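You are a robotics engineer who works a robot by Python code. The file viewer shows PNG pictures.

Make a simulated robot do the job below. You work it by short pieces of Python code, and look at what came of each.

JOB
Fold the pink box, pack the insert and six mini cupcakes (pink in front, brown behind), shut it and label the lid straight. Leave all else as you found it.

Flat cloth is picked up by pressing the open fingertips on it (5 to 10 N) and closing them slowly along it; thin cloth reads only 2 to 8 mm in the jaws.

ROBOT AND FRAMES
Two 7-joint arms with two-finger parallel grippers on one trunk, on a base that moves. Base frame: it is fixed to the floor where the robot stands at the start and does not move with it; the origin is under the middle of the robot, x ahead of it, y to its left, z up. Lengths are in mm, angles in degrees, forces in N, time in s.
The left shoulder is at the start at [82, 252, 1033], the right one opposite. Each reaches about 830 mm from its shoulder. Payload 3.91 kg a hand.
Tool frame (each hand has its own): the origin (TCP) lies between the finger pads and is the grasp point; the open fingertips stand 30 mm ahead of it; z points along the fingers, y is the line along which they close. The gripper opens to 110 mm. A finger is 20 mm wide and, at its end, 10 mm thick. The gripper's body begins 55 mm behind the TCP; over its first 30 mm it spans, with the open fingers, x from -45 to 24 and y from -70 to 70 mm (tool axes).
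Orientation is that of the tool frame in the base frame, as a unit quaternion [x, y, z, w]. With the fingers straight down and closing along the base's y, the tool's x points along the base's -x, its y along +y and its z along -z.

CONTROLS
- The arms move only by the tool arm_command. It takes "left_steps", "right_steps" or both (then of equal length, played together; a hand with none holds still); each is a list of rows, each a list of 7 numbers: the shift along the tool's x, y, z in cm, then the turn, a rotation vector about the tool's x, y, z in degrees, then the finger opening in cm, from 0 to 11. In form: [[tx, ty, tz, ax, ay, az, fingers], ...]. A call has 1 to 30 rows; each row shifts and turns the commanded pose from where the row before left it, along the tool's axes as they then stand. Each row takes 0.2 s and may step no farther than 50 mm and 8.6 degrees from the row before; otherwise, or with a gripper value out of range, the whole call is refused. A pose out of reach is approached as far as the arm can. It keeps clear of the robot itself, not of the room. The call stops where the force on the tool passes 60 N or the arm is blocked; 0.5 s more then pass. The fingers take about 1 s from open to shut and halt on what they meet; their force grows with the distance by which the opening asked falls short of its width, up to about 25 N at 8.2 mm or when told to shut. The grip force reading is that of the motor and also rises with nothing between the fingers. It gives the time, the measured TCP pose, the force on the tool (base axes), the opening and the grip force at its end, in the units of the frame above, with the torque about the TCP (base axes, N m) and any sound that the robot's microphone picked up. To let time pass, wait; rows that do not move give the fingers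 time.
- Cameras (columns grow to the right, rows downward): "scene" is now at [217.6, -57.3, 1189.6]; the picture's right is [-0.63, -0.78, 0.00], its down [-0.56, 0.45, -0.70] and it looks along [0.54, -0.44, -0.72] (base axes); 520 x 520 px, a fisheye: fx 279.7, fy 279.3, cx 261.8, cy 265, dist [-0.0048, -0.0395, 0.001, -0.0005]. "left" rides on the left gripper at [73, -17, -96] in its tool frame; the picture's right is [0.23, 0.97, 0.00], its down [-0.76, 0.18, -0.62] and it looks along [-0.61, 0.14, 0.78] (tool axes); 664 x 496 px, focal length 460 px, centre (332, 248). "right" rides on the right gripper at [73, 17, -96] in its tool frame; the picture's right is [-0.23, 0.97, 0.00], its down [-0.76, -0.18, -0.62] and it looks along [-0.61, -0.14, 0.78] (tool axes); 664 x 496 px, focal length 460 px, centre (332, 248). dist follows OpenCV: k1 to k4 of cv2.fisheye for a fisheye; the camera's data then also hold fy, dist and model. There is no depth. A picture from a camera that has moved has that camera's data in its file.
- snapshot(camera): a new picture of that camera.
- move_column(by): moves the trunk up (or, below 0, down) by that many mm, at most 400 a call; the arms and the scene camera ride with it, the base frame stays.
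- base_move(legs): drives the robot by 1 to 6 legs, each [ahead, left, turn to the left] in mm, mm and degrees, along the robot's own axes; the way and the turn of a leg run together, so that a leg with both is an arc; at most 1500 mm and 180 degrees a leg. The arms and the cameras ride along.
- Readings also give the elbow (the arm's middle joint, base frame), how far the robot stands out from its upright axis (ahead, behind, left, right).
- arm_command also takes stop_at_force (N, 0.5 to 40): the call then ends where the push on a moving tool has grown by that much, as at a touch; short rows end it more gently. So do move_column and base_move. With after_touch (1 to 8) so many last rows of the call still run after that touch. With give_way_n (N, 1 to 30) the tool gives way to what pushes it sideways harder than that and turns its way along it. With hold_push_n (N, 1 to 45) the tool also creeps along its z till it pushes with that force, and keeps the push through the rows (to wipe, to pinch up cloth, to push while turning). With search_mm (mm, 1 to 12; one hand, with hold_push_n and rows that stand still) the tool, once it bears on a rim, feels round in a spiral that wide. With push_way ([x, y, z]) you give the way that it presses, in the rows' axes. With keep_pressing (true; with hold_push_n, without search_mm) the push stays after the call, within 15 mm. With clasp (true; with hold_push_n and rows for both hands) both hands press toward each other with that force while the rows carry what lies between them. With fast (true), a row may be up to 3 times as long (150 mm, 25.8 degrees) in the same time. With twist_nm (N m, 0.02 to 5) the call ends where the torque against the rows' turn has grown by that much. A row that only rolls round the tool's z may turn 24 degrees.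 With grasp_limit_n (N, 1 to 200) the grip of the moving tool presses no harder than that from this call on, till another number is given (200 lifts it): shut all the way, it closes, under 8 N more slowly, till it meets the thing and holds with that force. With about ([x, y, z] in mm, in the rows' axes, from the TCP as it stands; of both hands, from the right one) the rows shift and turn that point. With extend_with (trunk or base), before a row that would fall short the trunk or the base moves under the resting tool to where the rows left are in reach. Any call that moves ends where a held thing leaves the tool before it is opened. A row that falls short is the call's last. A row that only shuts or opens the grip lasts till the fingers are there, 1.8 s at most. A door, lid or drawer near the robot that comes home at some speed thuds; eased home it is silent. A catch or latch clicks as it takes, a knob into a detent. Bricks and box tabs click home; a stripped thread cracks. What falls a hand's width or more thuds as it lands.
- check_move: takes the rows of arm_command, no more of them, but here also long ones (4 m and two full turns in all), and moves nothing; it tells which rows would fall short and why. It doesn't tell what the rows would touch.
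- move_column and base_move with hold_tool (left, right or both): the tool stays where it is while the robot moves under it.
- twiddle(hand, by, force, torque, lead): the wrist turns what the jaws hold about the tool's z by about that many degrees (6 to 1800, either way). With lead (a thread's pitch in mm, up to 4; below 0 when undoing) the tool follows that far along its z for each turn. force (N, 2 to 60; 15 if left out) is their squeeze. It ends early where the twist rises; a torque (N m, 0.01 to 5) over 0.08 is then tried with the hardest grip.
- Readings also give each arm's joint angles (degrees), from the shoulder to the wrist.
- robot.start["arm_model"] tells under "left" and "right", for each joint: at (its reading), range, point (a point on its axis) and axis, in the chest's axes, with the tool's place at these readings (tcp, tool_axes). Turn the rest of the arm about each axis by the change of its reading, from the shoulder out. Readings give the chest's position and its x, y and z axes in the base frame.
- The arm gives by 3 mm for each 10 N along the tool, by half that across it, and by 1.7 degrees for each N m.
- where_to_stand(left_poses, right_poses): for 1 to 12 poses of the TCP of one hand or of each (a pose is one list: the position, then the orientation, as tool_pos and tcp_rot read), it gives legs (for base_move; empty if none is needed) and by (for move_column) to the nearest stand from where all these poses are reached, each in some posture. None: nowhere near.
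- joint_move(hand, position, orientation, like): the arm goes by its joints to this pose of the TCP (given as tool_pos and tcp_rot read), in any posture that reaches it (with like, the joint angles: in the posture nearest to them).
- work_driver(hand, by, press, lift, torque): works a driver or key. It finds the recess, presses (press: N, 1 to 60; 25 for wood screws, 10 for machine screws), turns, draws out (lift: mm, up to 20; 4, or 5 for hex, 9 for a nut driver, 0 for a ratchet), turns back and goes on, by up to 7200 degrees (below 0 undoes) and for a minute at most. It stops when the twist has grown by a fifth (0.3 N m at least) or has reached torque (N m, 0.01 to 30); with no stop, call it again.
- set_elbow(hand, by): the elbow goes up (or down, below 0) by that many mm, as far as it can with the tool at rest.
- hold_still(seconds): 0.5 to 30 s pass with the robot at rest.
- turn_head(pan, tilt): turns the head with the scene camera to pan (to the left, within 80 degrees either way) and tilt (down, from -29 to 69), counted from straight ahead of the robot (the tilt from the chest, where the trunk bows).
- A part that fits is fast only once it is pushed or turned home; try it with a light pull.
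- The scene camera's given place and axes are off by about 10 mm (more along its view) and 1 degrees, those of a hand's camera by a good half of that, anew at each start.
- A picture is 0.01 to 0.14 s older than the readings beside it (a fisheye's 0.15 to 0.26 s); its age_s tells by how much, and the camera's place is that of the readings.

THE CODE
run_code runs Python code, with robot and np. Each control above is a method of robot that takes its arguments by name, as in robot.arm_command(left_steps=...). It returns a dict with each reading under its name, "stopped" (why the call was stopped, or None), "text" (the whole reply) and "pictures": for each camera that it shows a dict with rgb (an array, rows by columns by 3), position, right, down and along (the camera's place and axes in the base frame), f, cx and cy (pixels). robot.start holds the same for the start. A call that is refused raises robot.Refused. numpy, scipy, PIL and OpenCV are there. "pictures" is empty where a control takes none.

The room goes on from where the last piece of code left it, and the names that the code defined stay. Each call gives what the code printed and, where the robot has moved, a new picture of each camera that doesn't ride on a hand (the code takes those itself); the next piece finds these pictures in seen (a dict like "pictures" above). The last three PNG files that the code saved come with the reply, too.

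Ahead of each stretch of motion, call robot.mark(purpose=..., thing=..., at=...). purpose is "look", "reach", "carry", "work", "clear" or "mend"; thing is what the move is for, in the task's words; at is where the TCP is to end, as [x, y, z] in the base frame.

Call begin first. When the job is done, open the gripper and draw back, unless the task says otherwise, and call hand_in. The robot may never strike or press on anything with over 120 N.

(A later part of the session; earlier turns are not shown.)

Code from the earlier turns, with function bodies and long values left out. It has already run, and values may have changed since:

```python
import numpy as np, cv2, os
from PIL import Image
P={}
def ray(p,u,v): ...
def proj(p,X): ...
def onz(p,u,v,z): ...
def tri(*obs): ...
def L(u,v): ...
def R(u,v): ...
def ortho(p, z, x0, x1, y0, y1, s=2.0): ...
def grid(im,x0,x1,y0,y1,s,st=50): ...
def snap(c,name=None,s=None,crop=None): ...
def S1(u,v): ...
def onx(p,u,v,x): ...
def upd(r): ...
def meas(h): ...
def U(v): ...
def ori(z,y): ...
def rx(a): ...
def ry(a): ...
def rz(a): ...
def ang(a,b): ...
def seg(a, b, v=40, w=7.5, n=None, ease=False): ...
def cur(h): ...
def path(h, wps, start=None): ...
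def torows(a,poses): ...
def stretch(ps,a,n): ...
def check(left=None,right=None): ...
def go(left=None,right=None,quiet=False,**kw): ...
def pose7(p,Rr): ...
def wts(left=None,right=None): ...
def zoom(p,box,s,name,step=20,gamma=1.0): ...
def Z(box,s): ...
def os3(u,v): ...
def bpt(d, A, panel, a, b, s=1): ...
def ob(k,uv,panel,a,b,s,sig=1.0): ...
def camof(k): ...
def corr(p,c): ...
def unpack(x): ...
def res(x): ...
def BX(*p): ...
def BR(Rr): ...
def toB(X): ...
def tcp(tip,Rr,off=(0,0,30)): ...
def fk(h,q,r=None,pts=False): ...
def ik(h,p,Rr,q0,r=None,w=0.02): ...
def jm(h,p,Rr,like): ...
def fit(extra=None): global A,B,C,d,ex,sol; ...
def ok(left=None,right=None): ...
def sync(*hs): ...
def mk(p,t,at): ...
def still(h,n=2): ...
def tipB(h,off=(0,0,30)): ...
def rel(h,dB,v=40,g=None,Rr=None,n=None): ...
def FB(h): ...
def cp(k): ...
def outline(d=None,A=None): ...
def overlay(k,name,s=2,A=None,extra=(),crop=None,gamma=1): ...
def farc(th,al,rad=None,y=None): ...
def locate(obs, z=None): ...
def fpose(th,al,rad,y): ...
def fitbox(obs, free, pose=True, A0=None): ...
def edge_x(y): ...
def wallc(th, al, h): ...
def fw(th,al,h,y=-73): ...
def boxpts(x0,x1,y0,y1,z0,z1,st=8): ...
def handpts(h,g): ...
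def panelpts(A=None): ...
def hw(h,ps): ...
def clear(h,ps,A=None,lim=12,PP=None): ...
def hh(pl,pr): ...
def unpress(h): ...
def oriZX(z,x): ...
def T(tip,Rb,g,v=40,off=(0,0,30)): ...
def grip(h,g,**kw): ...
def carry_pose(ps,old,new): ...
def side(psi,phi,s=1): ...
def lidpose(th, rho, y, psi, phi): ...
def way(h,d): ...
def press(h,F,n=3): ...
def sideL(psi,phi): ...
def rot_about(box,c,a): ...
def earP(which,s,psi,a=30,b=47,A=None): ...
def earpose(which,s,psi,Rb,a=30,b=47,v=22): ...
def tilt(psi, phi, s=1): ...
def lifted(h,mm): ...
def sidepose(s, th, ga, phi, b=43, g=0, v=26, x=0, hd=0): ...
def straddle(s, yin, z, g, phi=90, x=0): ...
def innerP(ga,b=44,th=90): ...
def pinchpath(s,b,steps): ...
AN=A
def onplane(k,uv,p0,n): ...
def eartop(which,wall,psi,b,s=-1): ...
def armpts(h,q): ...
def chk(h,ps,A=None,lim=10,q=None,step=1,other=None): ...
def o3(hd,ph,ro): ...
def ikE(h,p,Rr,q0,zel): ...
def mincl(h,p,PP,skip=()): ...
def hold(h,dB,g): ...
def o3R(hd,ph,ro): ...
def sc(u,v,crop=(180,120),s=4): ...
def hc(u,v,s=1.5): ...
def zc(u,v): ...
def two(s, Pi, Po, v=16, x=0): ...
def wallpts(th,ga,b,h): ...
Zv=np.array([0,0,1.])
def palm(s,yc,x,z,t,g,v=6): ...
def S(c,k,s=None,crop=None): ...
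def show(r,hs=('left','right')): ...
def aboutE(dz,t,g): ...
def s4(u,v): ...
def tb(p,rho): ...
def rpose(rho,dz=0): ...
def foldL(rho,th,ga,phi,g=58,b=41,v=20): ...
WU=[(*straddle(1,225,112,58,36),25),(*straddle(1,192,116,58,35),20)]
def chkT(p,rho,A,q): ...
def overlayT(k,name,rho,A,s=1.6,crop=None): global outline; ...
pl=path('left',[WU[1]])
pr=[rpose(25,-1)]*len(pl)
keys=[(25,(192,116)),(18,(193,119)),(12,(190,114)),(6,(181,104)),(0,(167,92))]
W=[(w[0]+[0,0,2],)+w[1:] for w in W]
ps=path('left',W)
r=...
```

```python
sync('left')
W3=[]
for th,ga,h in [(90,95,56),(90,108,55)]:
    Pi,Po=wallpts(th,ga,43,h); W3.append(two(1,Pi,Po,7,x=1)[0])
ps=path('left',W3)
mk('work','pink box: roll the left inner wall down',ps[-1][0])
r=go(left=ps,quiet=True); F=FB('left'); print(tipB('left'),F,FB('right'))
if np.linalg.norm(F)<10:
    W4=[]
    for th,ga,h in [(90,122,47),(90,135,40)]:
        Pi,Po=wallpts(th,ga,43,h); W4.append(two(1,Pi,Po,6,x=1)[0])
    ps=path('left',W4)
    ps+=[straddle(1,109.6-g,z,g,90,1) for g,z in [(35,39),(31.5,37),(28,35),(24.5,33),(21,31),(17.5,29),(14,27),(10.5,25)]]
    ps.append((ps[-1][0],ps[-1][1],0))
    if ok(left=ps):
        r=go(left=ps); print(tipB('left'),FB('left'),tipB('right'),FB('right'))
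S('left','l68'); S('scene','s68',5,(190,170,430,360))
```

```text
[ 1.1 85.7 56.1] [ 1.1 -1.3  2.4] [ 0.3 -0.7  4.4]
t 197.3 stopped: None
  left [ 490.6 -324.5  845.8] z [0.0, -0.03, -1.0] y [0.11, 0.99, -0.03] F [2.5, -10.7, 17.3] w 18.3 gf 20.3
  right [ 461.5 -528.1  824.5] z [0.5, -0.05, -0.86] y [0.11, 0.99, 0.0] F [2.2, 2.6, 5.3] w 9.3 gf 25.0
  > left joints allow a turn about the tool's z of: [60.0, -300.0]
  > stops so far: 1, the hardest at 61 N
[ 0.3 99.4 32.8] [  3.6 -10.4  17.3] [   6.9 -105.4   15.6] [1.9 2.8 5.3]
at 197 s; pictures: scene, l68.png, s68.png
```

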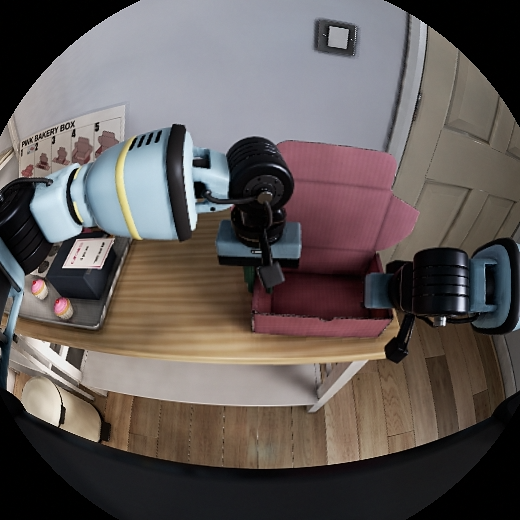

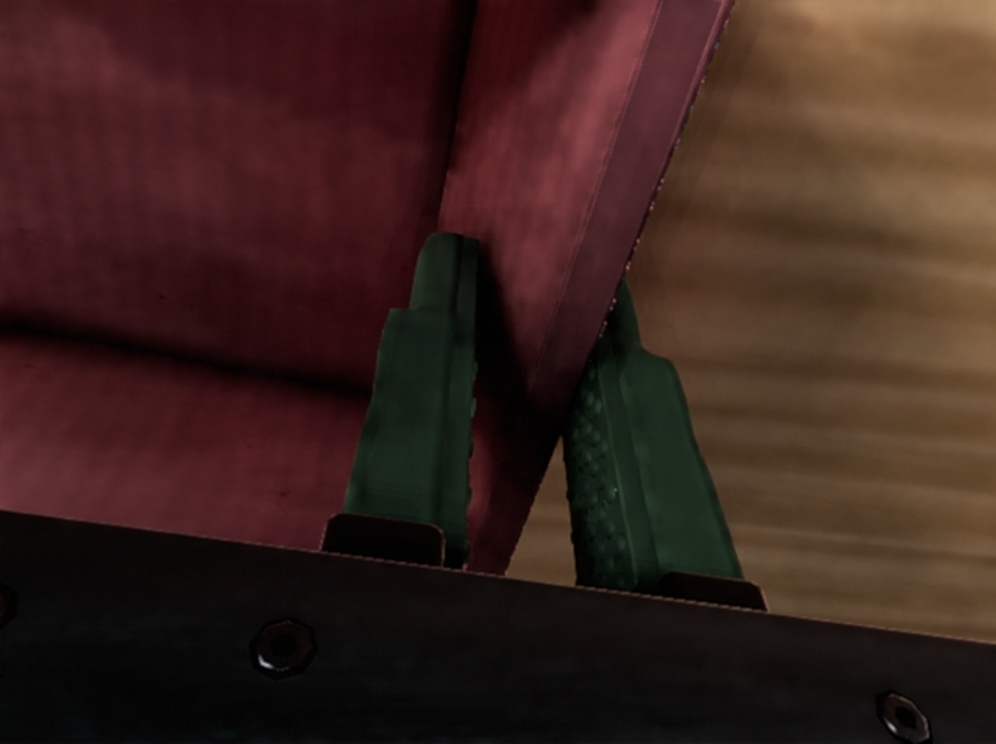

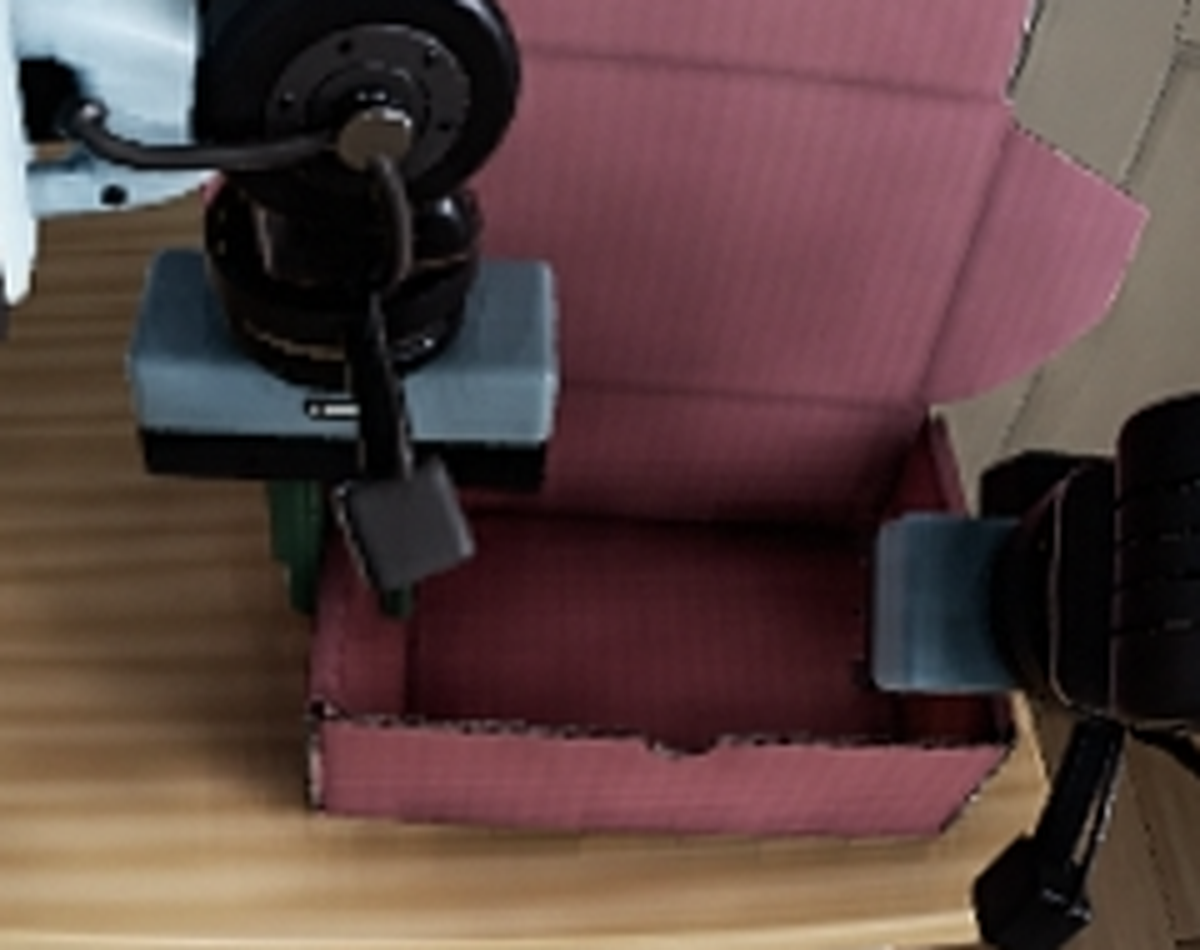

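```python
for nm,uv,z in [('outer edge',hc(737,0),67),('outer edge',hc(622,280),67),('strip out',hc(722,0),68),('strip in',hc(660,0),68),('strip in',hc(560,300),68),('foot',hc(476,0),1),('foot',hc(455,130),1),('foot',hc(440,225),3),('backbase',hc(0,325),0),('backbase',hc(360,392),0)]:
    print(nm,onplane('l68',uv,(0,0,z),Zv))
A={**AN,'outL':90,'strL':85,'innL':80,'beL':90,'feL':90}
overlay('l68','o1',3.2,A,crop=(240,0,540,390),gamma=0.5); zoom(P['l68'],(240,0,540,390),3.2,'o2',gamma=0.45); zoom(P['s68'],(240,270,300,345),12,'o3',step=10,gamma=0.6)
```

```text
outer edge [-62.5 111.1  67. ]
outer edge [-24.8 110.6  67. ]
strip out [-62.2 109.2  68. ]
strip in [-60.7 102.5  68. ]
strip in [-19.9 102.5  68. ]
foot [-43.3  81.1   1. ]
foot [-16.8  81.8   1. ]
foot [ 5.8 82.4  3. ]
backbase [ 66.6 -32.5   0. ]
backbase [66.3 68.4  0. ]
at 197 s; pictures: o1.png, o2.png, o3.png
```

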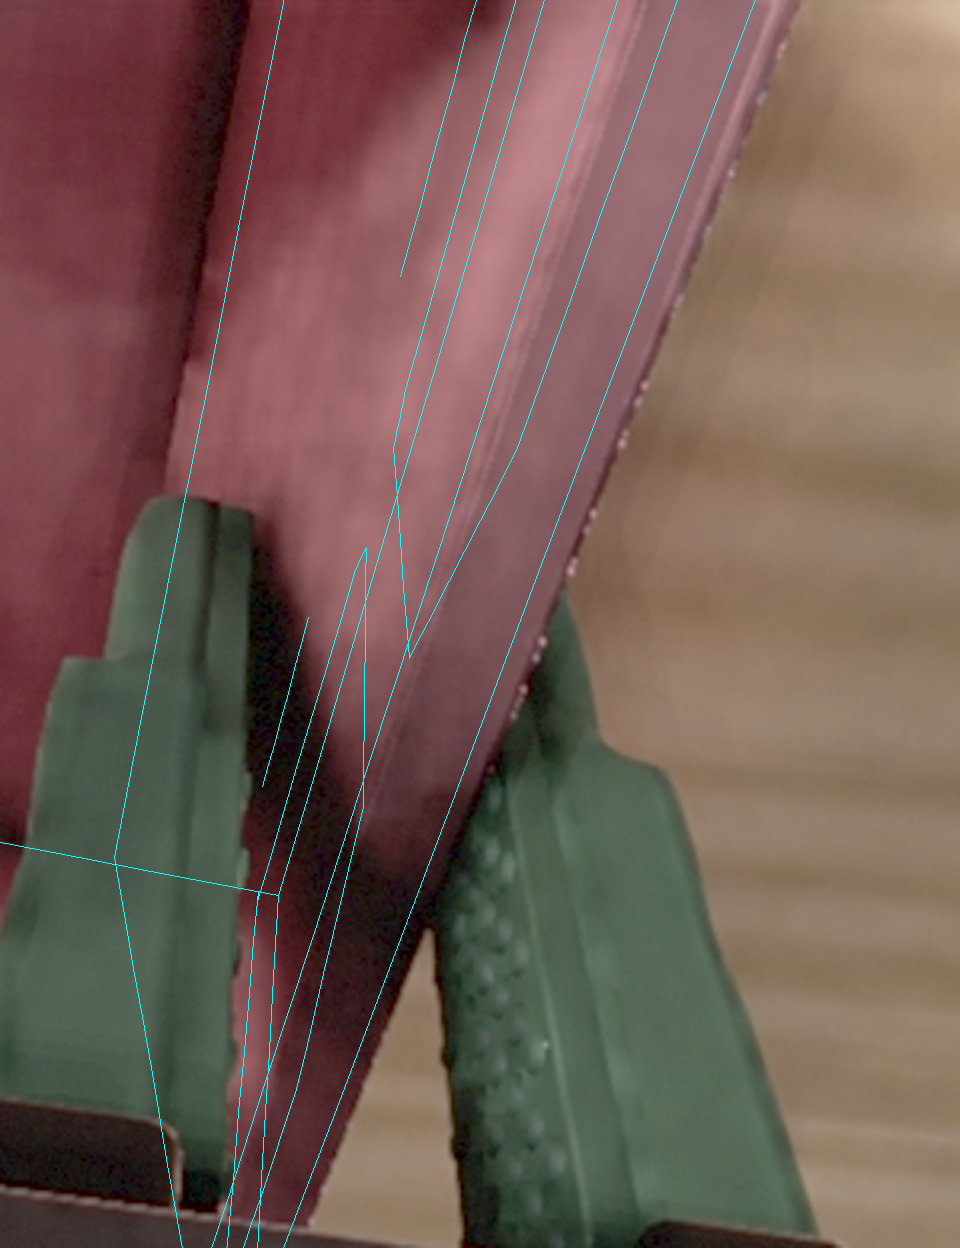

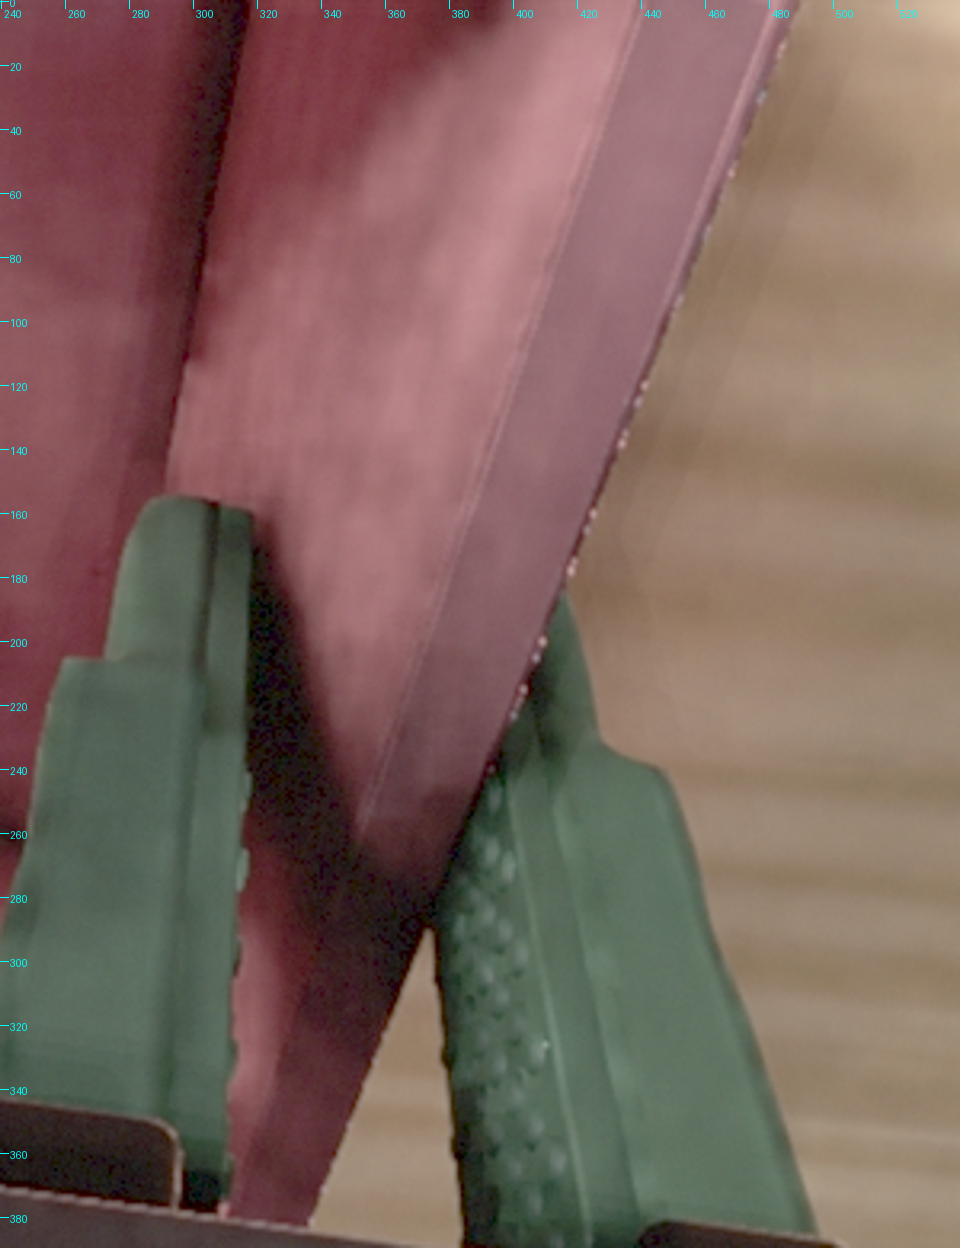

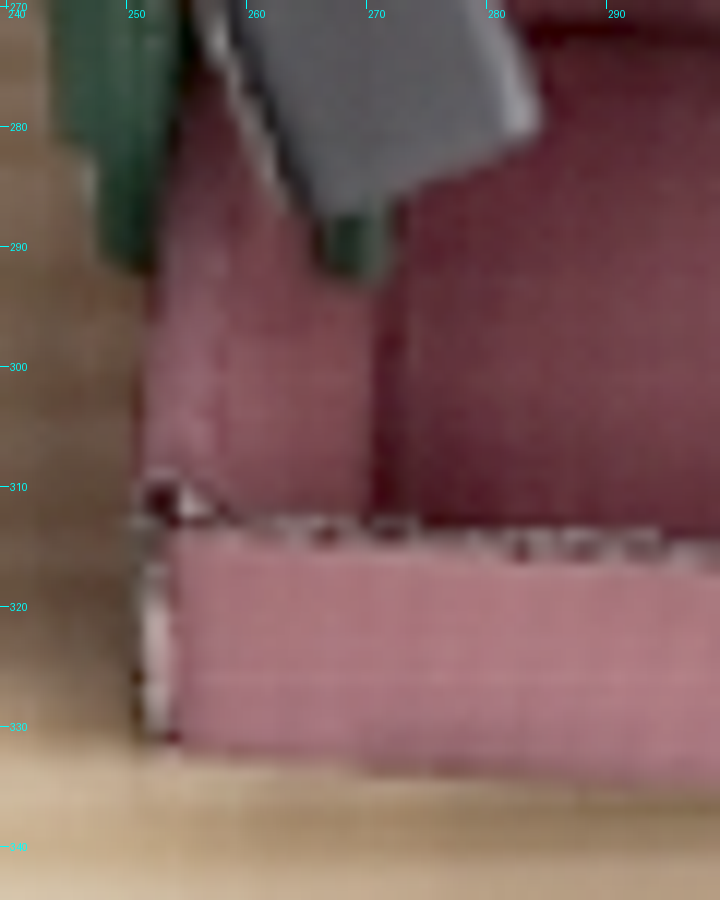

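```python
ps=[palm(1,*a)[:3] for a in [(99.5,1,31,0,22),(97,3,27,6,28),(96.5,6,21,13,31),(96.5,9,16,19,31),(96.3,12,12,25,31)]]
for i,g in enumerate([27,23.5,20,16.5,13,9.5]):
    ps.append(palm(1,min(111.3-g/2,104.8),12,12+0.5*i,25,g)[:3])
ps.append(palm(1,104.8,12,15,25,0)[:3])
chk('left',ps,{**AN,'outL':90,'strL':90,'innL':90,'beL':90,'feL':90},lim=6,step=4,other=cur('right'))
if ok(left=ps):
    mk('work','pink box: press the left inner wall out against the ears',ps[-1][0])
    r=go(left=ps); print(tipB('left'),FB('left'),tipB('right'),FB('right'),'edge',tipB('left',(24,0,-55.6)))
    S('left','l69'); S('scene','s69',5,(190,170,430,360))
```

```text
0 [  1. 100.  31.] {'fing-feL': 6, 'fing-beL': 5, 'fing-outL': 2} zmin 31 q [128, 12, -94, 92, -87, 87, -104] 0.0 elb [418, -26, 1050] wr [491, -325, 1034] ('hh', 65)
4 [12. 96. 12.] {'fing-outL': 4, 'body-outL': 5} zmin 8 q [127, 14, -99, 109, -115, 82, -85] 0.0 elb [417, -16, 1044] wr [410, -320, 994] ('hh', 61)
8 [ 12. 103.  14.] {'fing-outL': 3} zmin 9 q [127, 15, -99, 110, -115, 82, -85] 0.0 elb [416, -9, 1045] wr [410, -313, 996] ('hh', 68)
t 200.2 stopped: None
  left [ 490.3 -318.3  824.7] z [0.42, -0.05, -0.9] y [0.11, 0.99, -0.0] F [0.1, -3.4, 1.9] w 9.0 gf 24.7
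  right [ 458.8 -526.3  823.4] z [0.5, -0.05, -0.86] y [0.11, 0.99, 0.0] F [1.6, 3.2, 4.7] w 9.3 gf 24.5
  > left joints allow a turn about the tool's z of: [90.0, -280.0]
  > stops so far: 1, the hardest at 61 N
[ 11.9 106.2  14.6] [ 0.4 -3.4  1.9] [   4.  -103.9   14.5] [1.3 3.3 4.7] edge [-46.3 106.6  81.8]
at 200 s; pictures: scene, l69.png, s69.png
```

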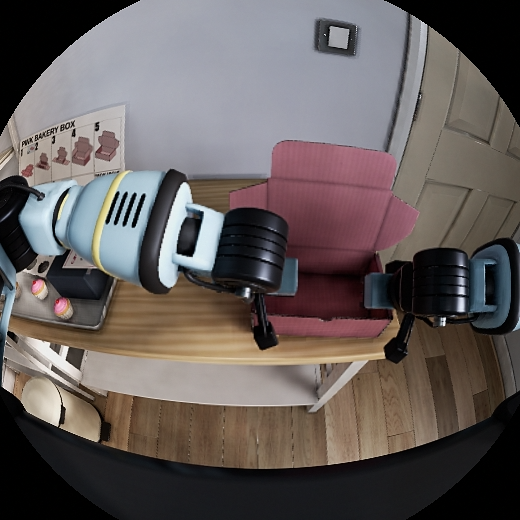

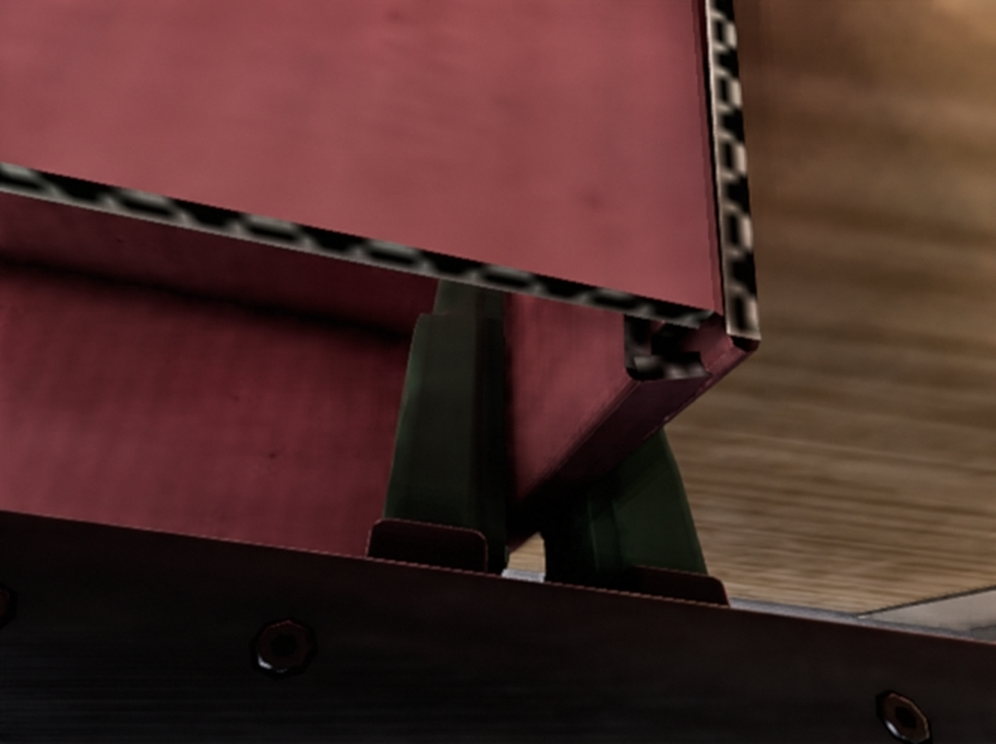

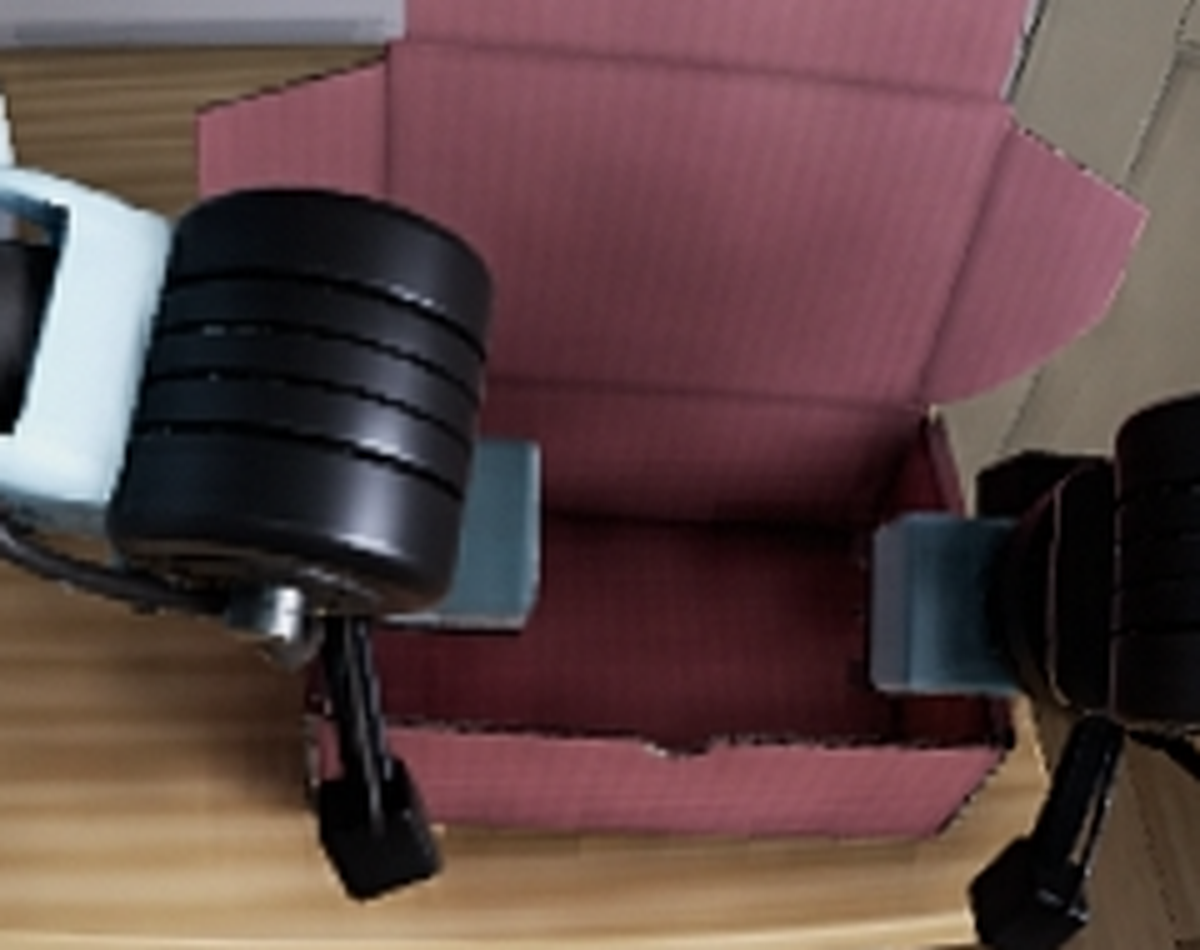

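```python
sync('left')
ps=[palm(1,106,12,14,25,6.3)[:3],palm(1,106,14.5,13,30,6.3)[:3],palm(1,106,17.5,12,36,6.3)[:3]]
if ok(left=ps):
    mk('work','pink box: press the left inner wall\'s top down',ps[-1][0])
    r=go(left=ps); print(tipB('left'),FB('left'),'edge',tipB('left',(24,0,-55.6)))
    r=go(left=still('left',7),hold_push_n=35,push_way=way('left',[0,0,-1])); print(tipB('left'),FB('left'),tipB('right'),FB('right'),'edge',tipB('left',(24,0,-55.6)))
    S('left','l70')
```

```text
t 201.6 stopped: None
  left [ 491.2 -319.9  822.9] z [0.58, -0.06, -0.81] y [0.1, 0.99, -0.0] F [0.6, -3.5, 6.3] w 9.2 gf 8.4
  right [ 458.7 -526.5  823.4] z [0.5, -0.05, -0.86] y [0.11, 0.99, 0.0] F [1.7, 3.2, 3.6] w 9.3 gf 25.2
  > left joints allow a turn about the tool's z of: [120.0, -290.0]
  > stops so far: 1, the hardest at 61 N
[ 17.8 104.7  15.6] [ 1.  -3.4  6.3] edge [-51.8 105.1  70.9]
t 203.3 stopped: None
  left [ 490.4 -319.7  818. ] z [0.57, -0.06, -0.82] y [0.1, 1.0, -0.0] F [1.3, 1.4, 36.1] w 9.6 gf 9.4
  right [ 460.4 -526.6  824.3] z [0.5, -0.05, -0.86] y [0.11, 0.99, 0.0] F [3.1, 3.2, 3.1] w 9.3 gf 24.8
  > left joints allow a turn about the tool's z of: [120.0, -280.0]
  > heard: click, click
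  > stops so far: 1, the hardest at 61 N
  !! heard: click, click
[ 16.5 104.9  10.3] [ 1.2  1.5 36.1] [   5.7 -104.    15.4] [2.8 3.5 3.1] edge [-52. 105.  67.]
at 203 s; pictures: scene, l70.png
```

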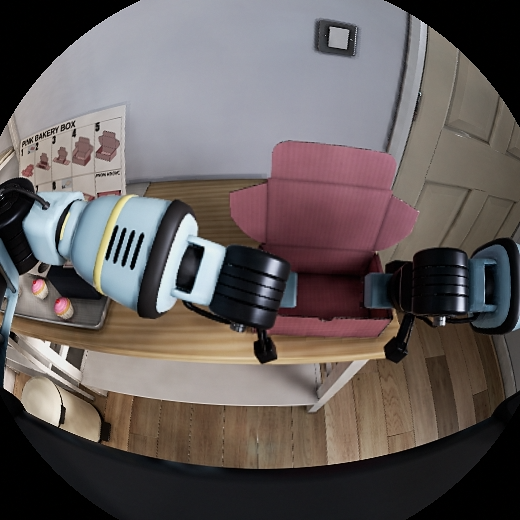

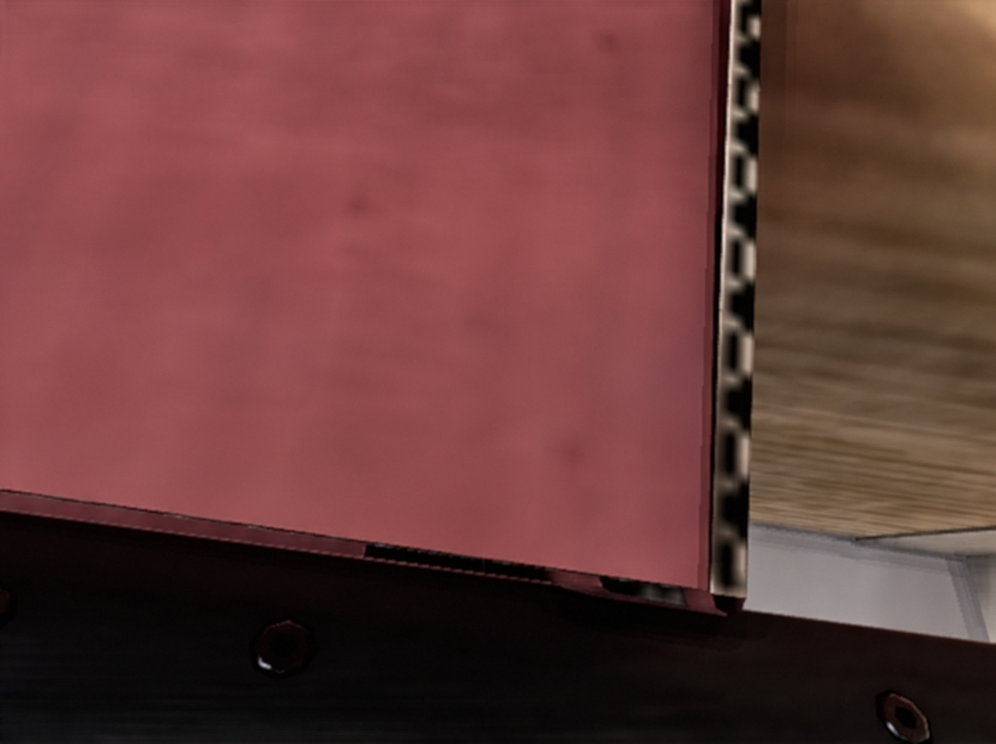

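```python
AN.update(outL=90,strL=90,innL=90,beL=90,feL=90)
for k,p in P.items():
    if len(k)<=3 and k[1:].isdigit() and int(k[1:])<12 or not k[1:].isdigit(): print(k,np.round(p['position']),np.round(p['along'],2))
for k in ('l1','left','s2'): 
    im=Image.fromarray(P[k]['rgb']); s=2.4 if k[0]=='s' else 1.9; im.resize((int(im.width*s),int(im.height*s)),Image.LANCZOS).save('v_'+k+'.png')
```

```text
scene [ 218.  -57. 1190.] [ 0.5 -0.4 -0.7]
left [ 355.  -73. 1017.] [ 0.6  0.1 -0.8]
right [ 267. -474. 1069.] [ 0.6 -0.1 -0.8]
s1 [ 242.   31. 1208.] [ 0.8  0.2 -0.6]
l1 [ 363.  144. 1002.] [ 1.   0.1 -0.2]
s2 [ 243.   31. 1207.] [ 0.8  0.2 -0.6]
s3 [ 227. -310. 1182.] [ 0.6 -0.  -0.8]
l3 [ 362. -172. 1003.] [ 1.   0.1 -0.2]
r3 [ 240. -786. 1072.] [ 0.6 -0.2 -0.8]
l4 [ 510. -284.  966.] [ 0.6  0.1 -0.8]
r4 [ 311. -398.  971.] [ 0.6 -0.2 -0.8]
r5 [ 322. -358.  978.] [ 0.6 -0.2 -0.8]
r6 [ 326. -356.  924.] [ 0.6 -0.2 -0.8]
l6 [ 511. -282.  908.] [ 0.6  0.1 -0.8]
r7 [ 335. -358.  908.] [ 0.6 -0.2 -0.8]
r8 [ 350. -358.  940.] [ 0.6 -0.2 -0.8]
r9 [ 330. -358.  907.] [ 0.6 -0.2 -0.8]
r10 [ 323. -356.  904.] [ 0.7 -0.2 -0.7]
l10 [ 513. -283.  909.] [ 0.6  0.1 -0.8]
r11 [ 235. -368.  822.] [ 0.9 -0.2 -0.4]
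l11 [ 454. -277.  908.] [ 0.6  0.1 -0.8]
at 203 s; pictures: v_l1.png, v_left.png, v_s2.png
```

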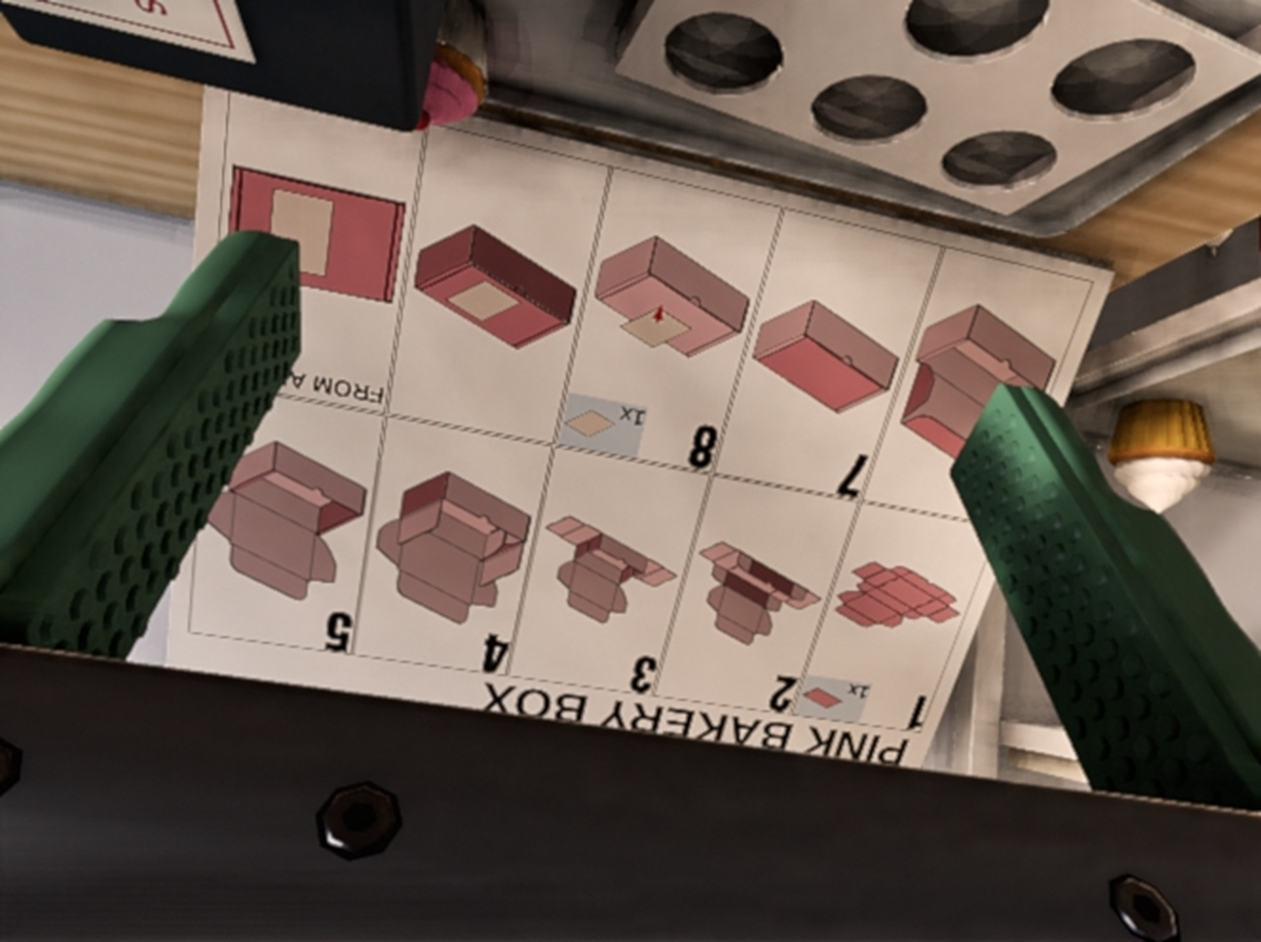

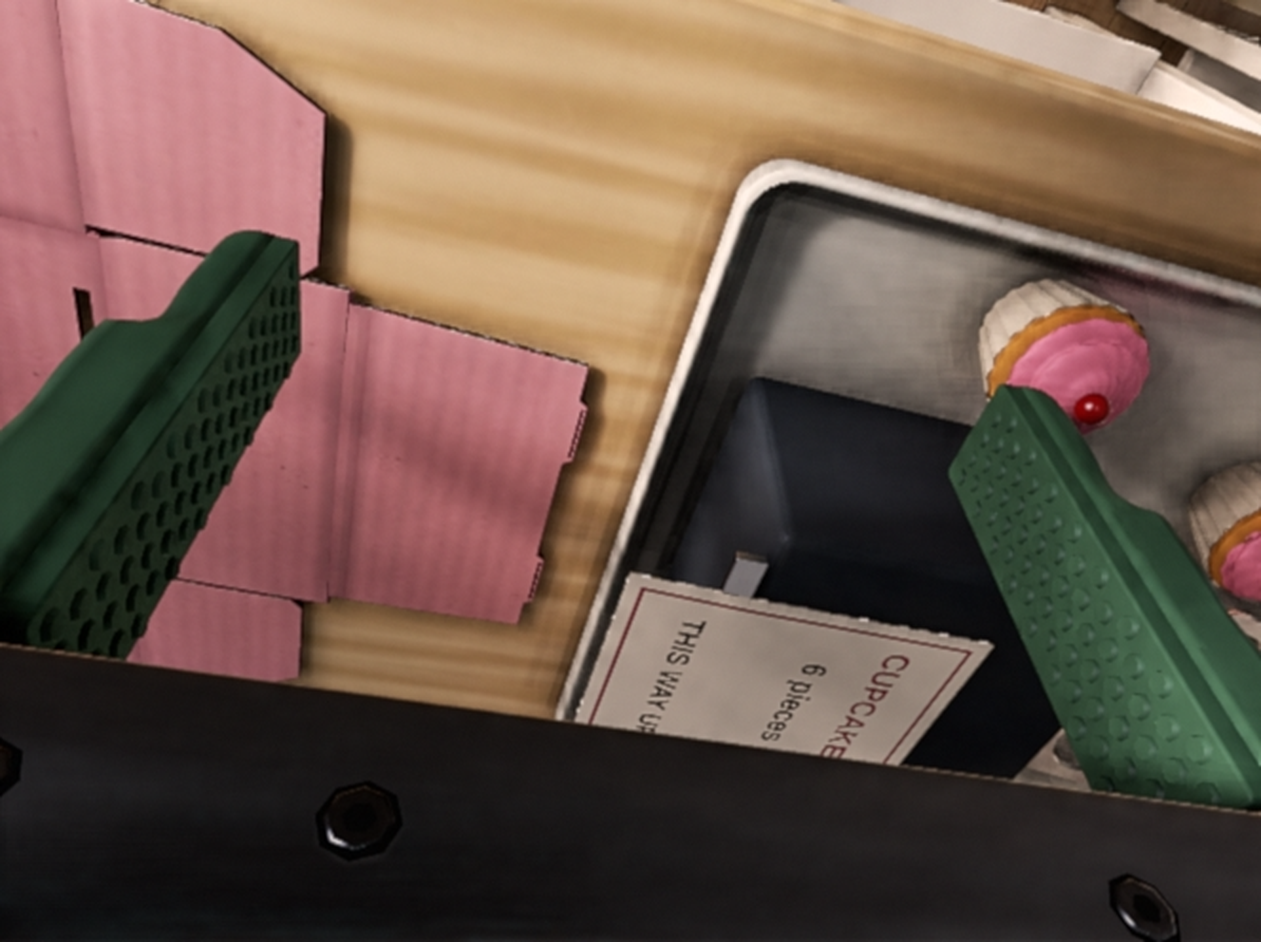

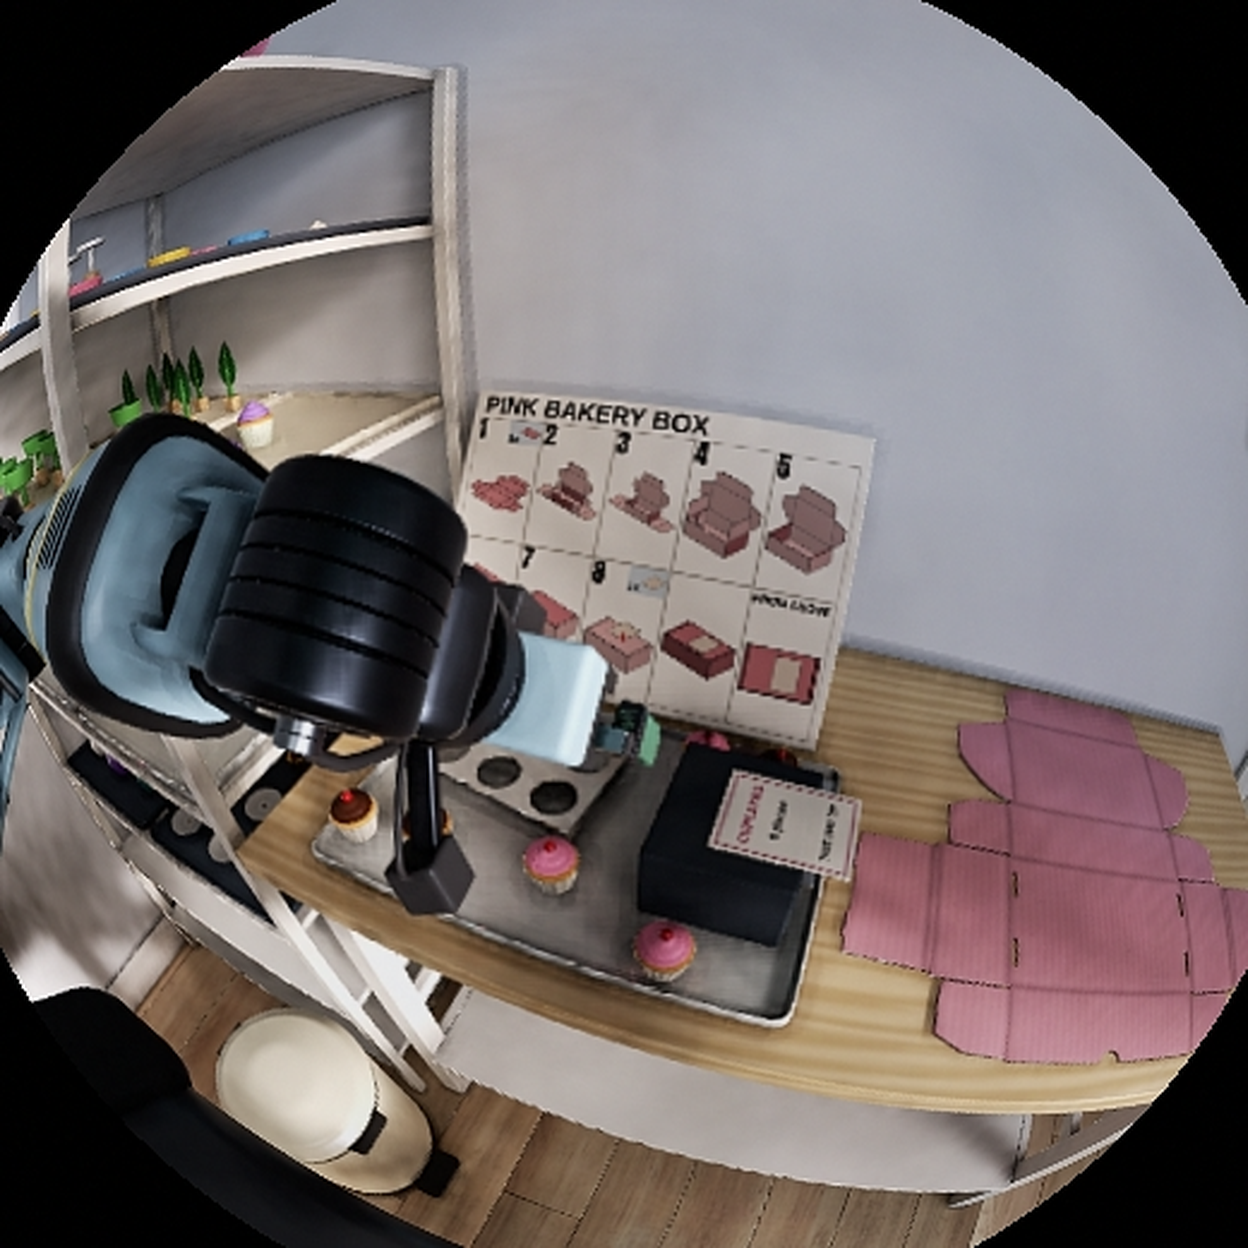

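```python
def px(u,v,s): return ((u+.5)/s-.5,(v+.5)/s-.5)
def T3(*o): 
    X,e=tri(*[(cp(k),*uv) for k,uv in o]); return np.round(X,1),e
print('pinkA',T3(('s2',px(667,931,2.4)),('left',px(1090,410,1.9)),('s47',px(153,755,2.5))))
print('pinkB',T3(('s2',px(550,847,2.4)),('s47',px(93,707,2.5))))
print('pinkE',T3(('s2',px(706,736,2.4)),('l1',px(420,122,1.9))))
print('brownF',T3(('s2',px(782,752,2.4)),('s47',px(281,588,2.5))))
print('brownD',onz(cp('s2'),*px(348,795,2.4),830)); print('brownC',onz(cp('s47'),*px(28,712,2.5),830))
for z in (795,800,805,810):
    print(z,[np.round(onz(cp('l1'),*px(u,v,1.9),z)[:2]).tolist() for u,v in [(724,52),(869,108),(999,158),(976,15),(1123,79),(616,72),(1008,214)]])
    print('  s2',[np.round(onz(cp('s2'),*px(u,v,2.4),z)[:2]).tolist() for u,v in [(553,798),(499,772),(566,830)]],'s47',[np.round(onz(cp('s47'),*px(u,v,2.5),z)[:2]).tolist() for u,v in [(138,627),(109,622),(114,670),(84,661)]])
print('label',T3(('s2',px(709,849,2.4)),('left',px(993,643,1.9)),('s47',px(162,671,2.5))),T3(('s2',px(850,880,2.4)),('left',px(630,573,1.9)),('s47',px(260,677,2.5))),T3(('s2',px(734,770,2.4)),('l1',px(254,62,1.9)),('s47',px(196,600,2.5))),T3(('s2',px(861,799,2.4)),('s47',px(288,601,2.5))))
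zoom(P['s47'],(0,215,150,345),8,'o1',step=10,gamma=.7); zoom(P['s2'],(120,285,380,440),4.6,'o2',step=10,gamma=.7); zoom(P['s1'],(120,285,380,440),4.6,'o3',step=10,gamma=.7)
```

```text
pinkA (array([458. ,  68.8, 820.7]), [1.7, 2.4, 1.9])
pinkB (array([503.7, 170.5, 819. ]), [0.5, 0.5])
pinkE (array([650.2,  88. , 828.2]), [1.0, 1.0])
brownF (array([670.4,  20.5, 798.9]), [6.9, 6.9])
brownD [480.7 338.5 830. ]
brownC [488.3 262.5 830. ]
795 [[622.0, 186.0], [632.0, 243.0], [642.0, 300.0], [580.0, 254.0], [590.0, 311.0], [646.0, 152.0], [675.0, 325.0]]
  s2 [[568.0, 196.0], [580.0, 253.0], [540.0, 173.0]] s47 [[624.0, 188.0], [634.0, 242.0], [567.0, 193.0], [581.0, 252.0]]
800 [[616.0, 185.0], [626.0, 241.0], [635.0, 296.0], [575.0, 251.0], [584.0, 307.0], [639.0, 152.0], [668.0, 321.0]]
  s2 [[564.0, 194.0], [576.0, 250.0], [536.0, 172.0]] s47 [[619.0, 182.0], [629.0, 235.0], [563.0, 187.0], [576.0, 245.0]]
805 [[610.0, 184.0], [619.0, 238.0], [628.0, 292.0], [570.0, 248.0], [579.0, 303.0], [632.0, 152.0], [660.0, 316.0]]
  s2 [[560.0, 193.0], [572.0, 247.0], [533.0, 170.0]] s47 [[614.0, 176.0], [624.0, 229.0], [559.0, 181.0], [572.0, 238.0]]
810 [[603.0, 183.0], [613.0, 236.0], [622.0, 289.0], [564.0, 246.0], [573.0, 299.0], [625.0, 152.0], [653.0, 312.0]]
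  s2 [[556.0, 191.0], [567.0, 245.0], [529.0, 168.0]] s47 [[609.0, 170.0], [619.0, 222.0], [555.0, 175.0], [567.0, 231.0]]
label (array([509.1,  55.5, 859.3]), [1.0, 0.9, 1.1]) (array([507.2, -42.5, 856.6]), [1.1, 0.9, 2.0]) (array([587.3,  54.6, 859.3]), [1.1, 1.2, 0.2]) (array([579.9, -43.8, 860.1]), [1.6, 1.6])
at 203 s; pictures: o1.png, o2.png, o3.png
```

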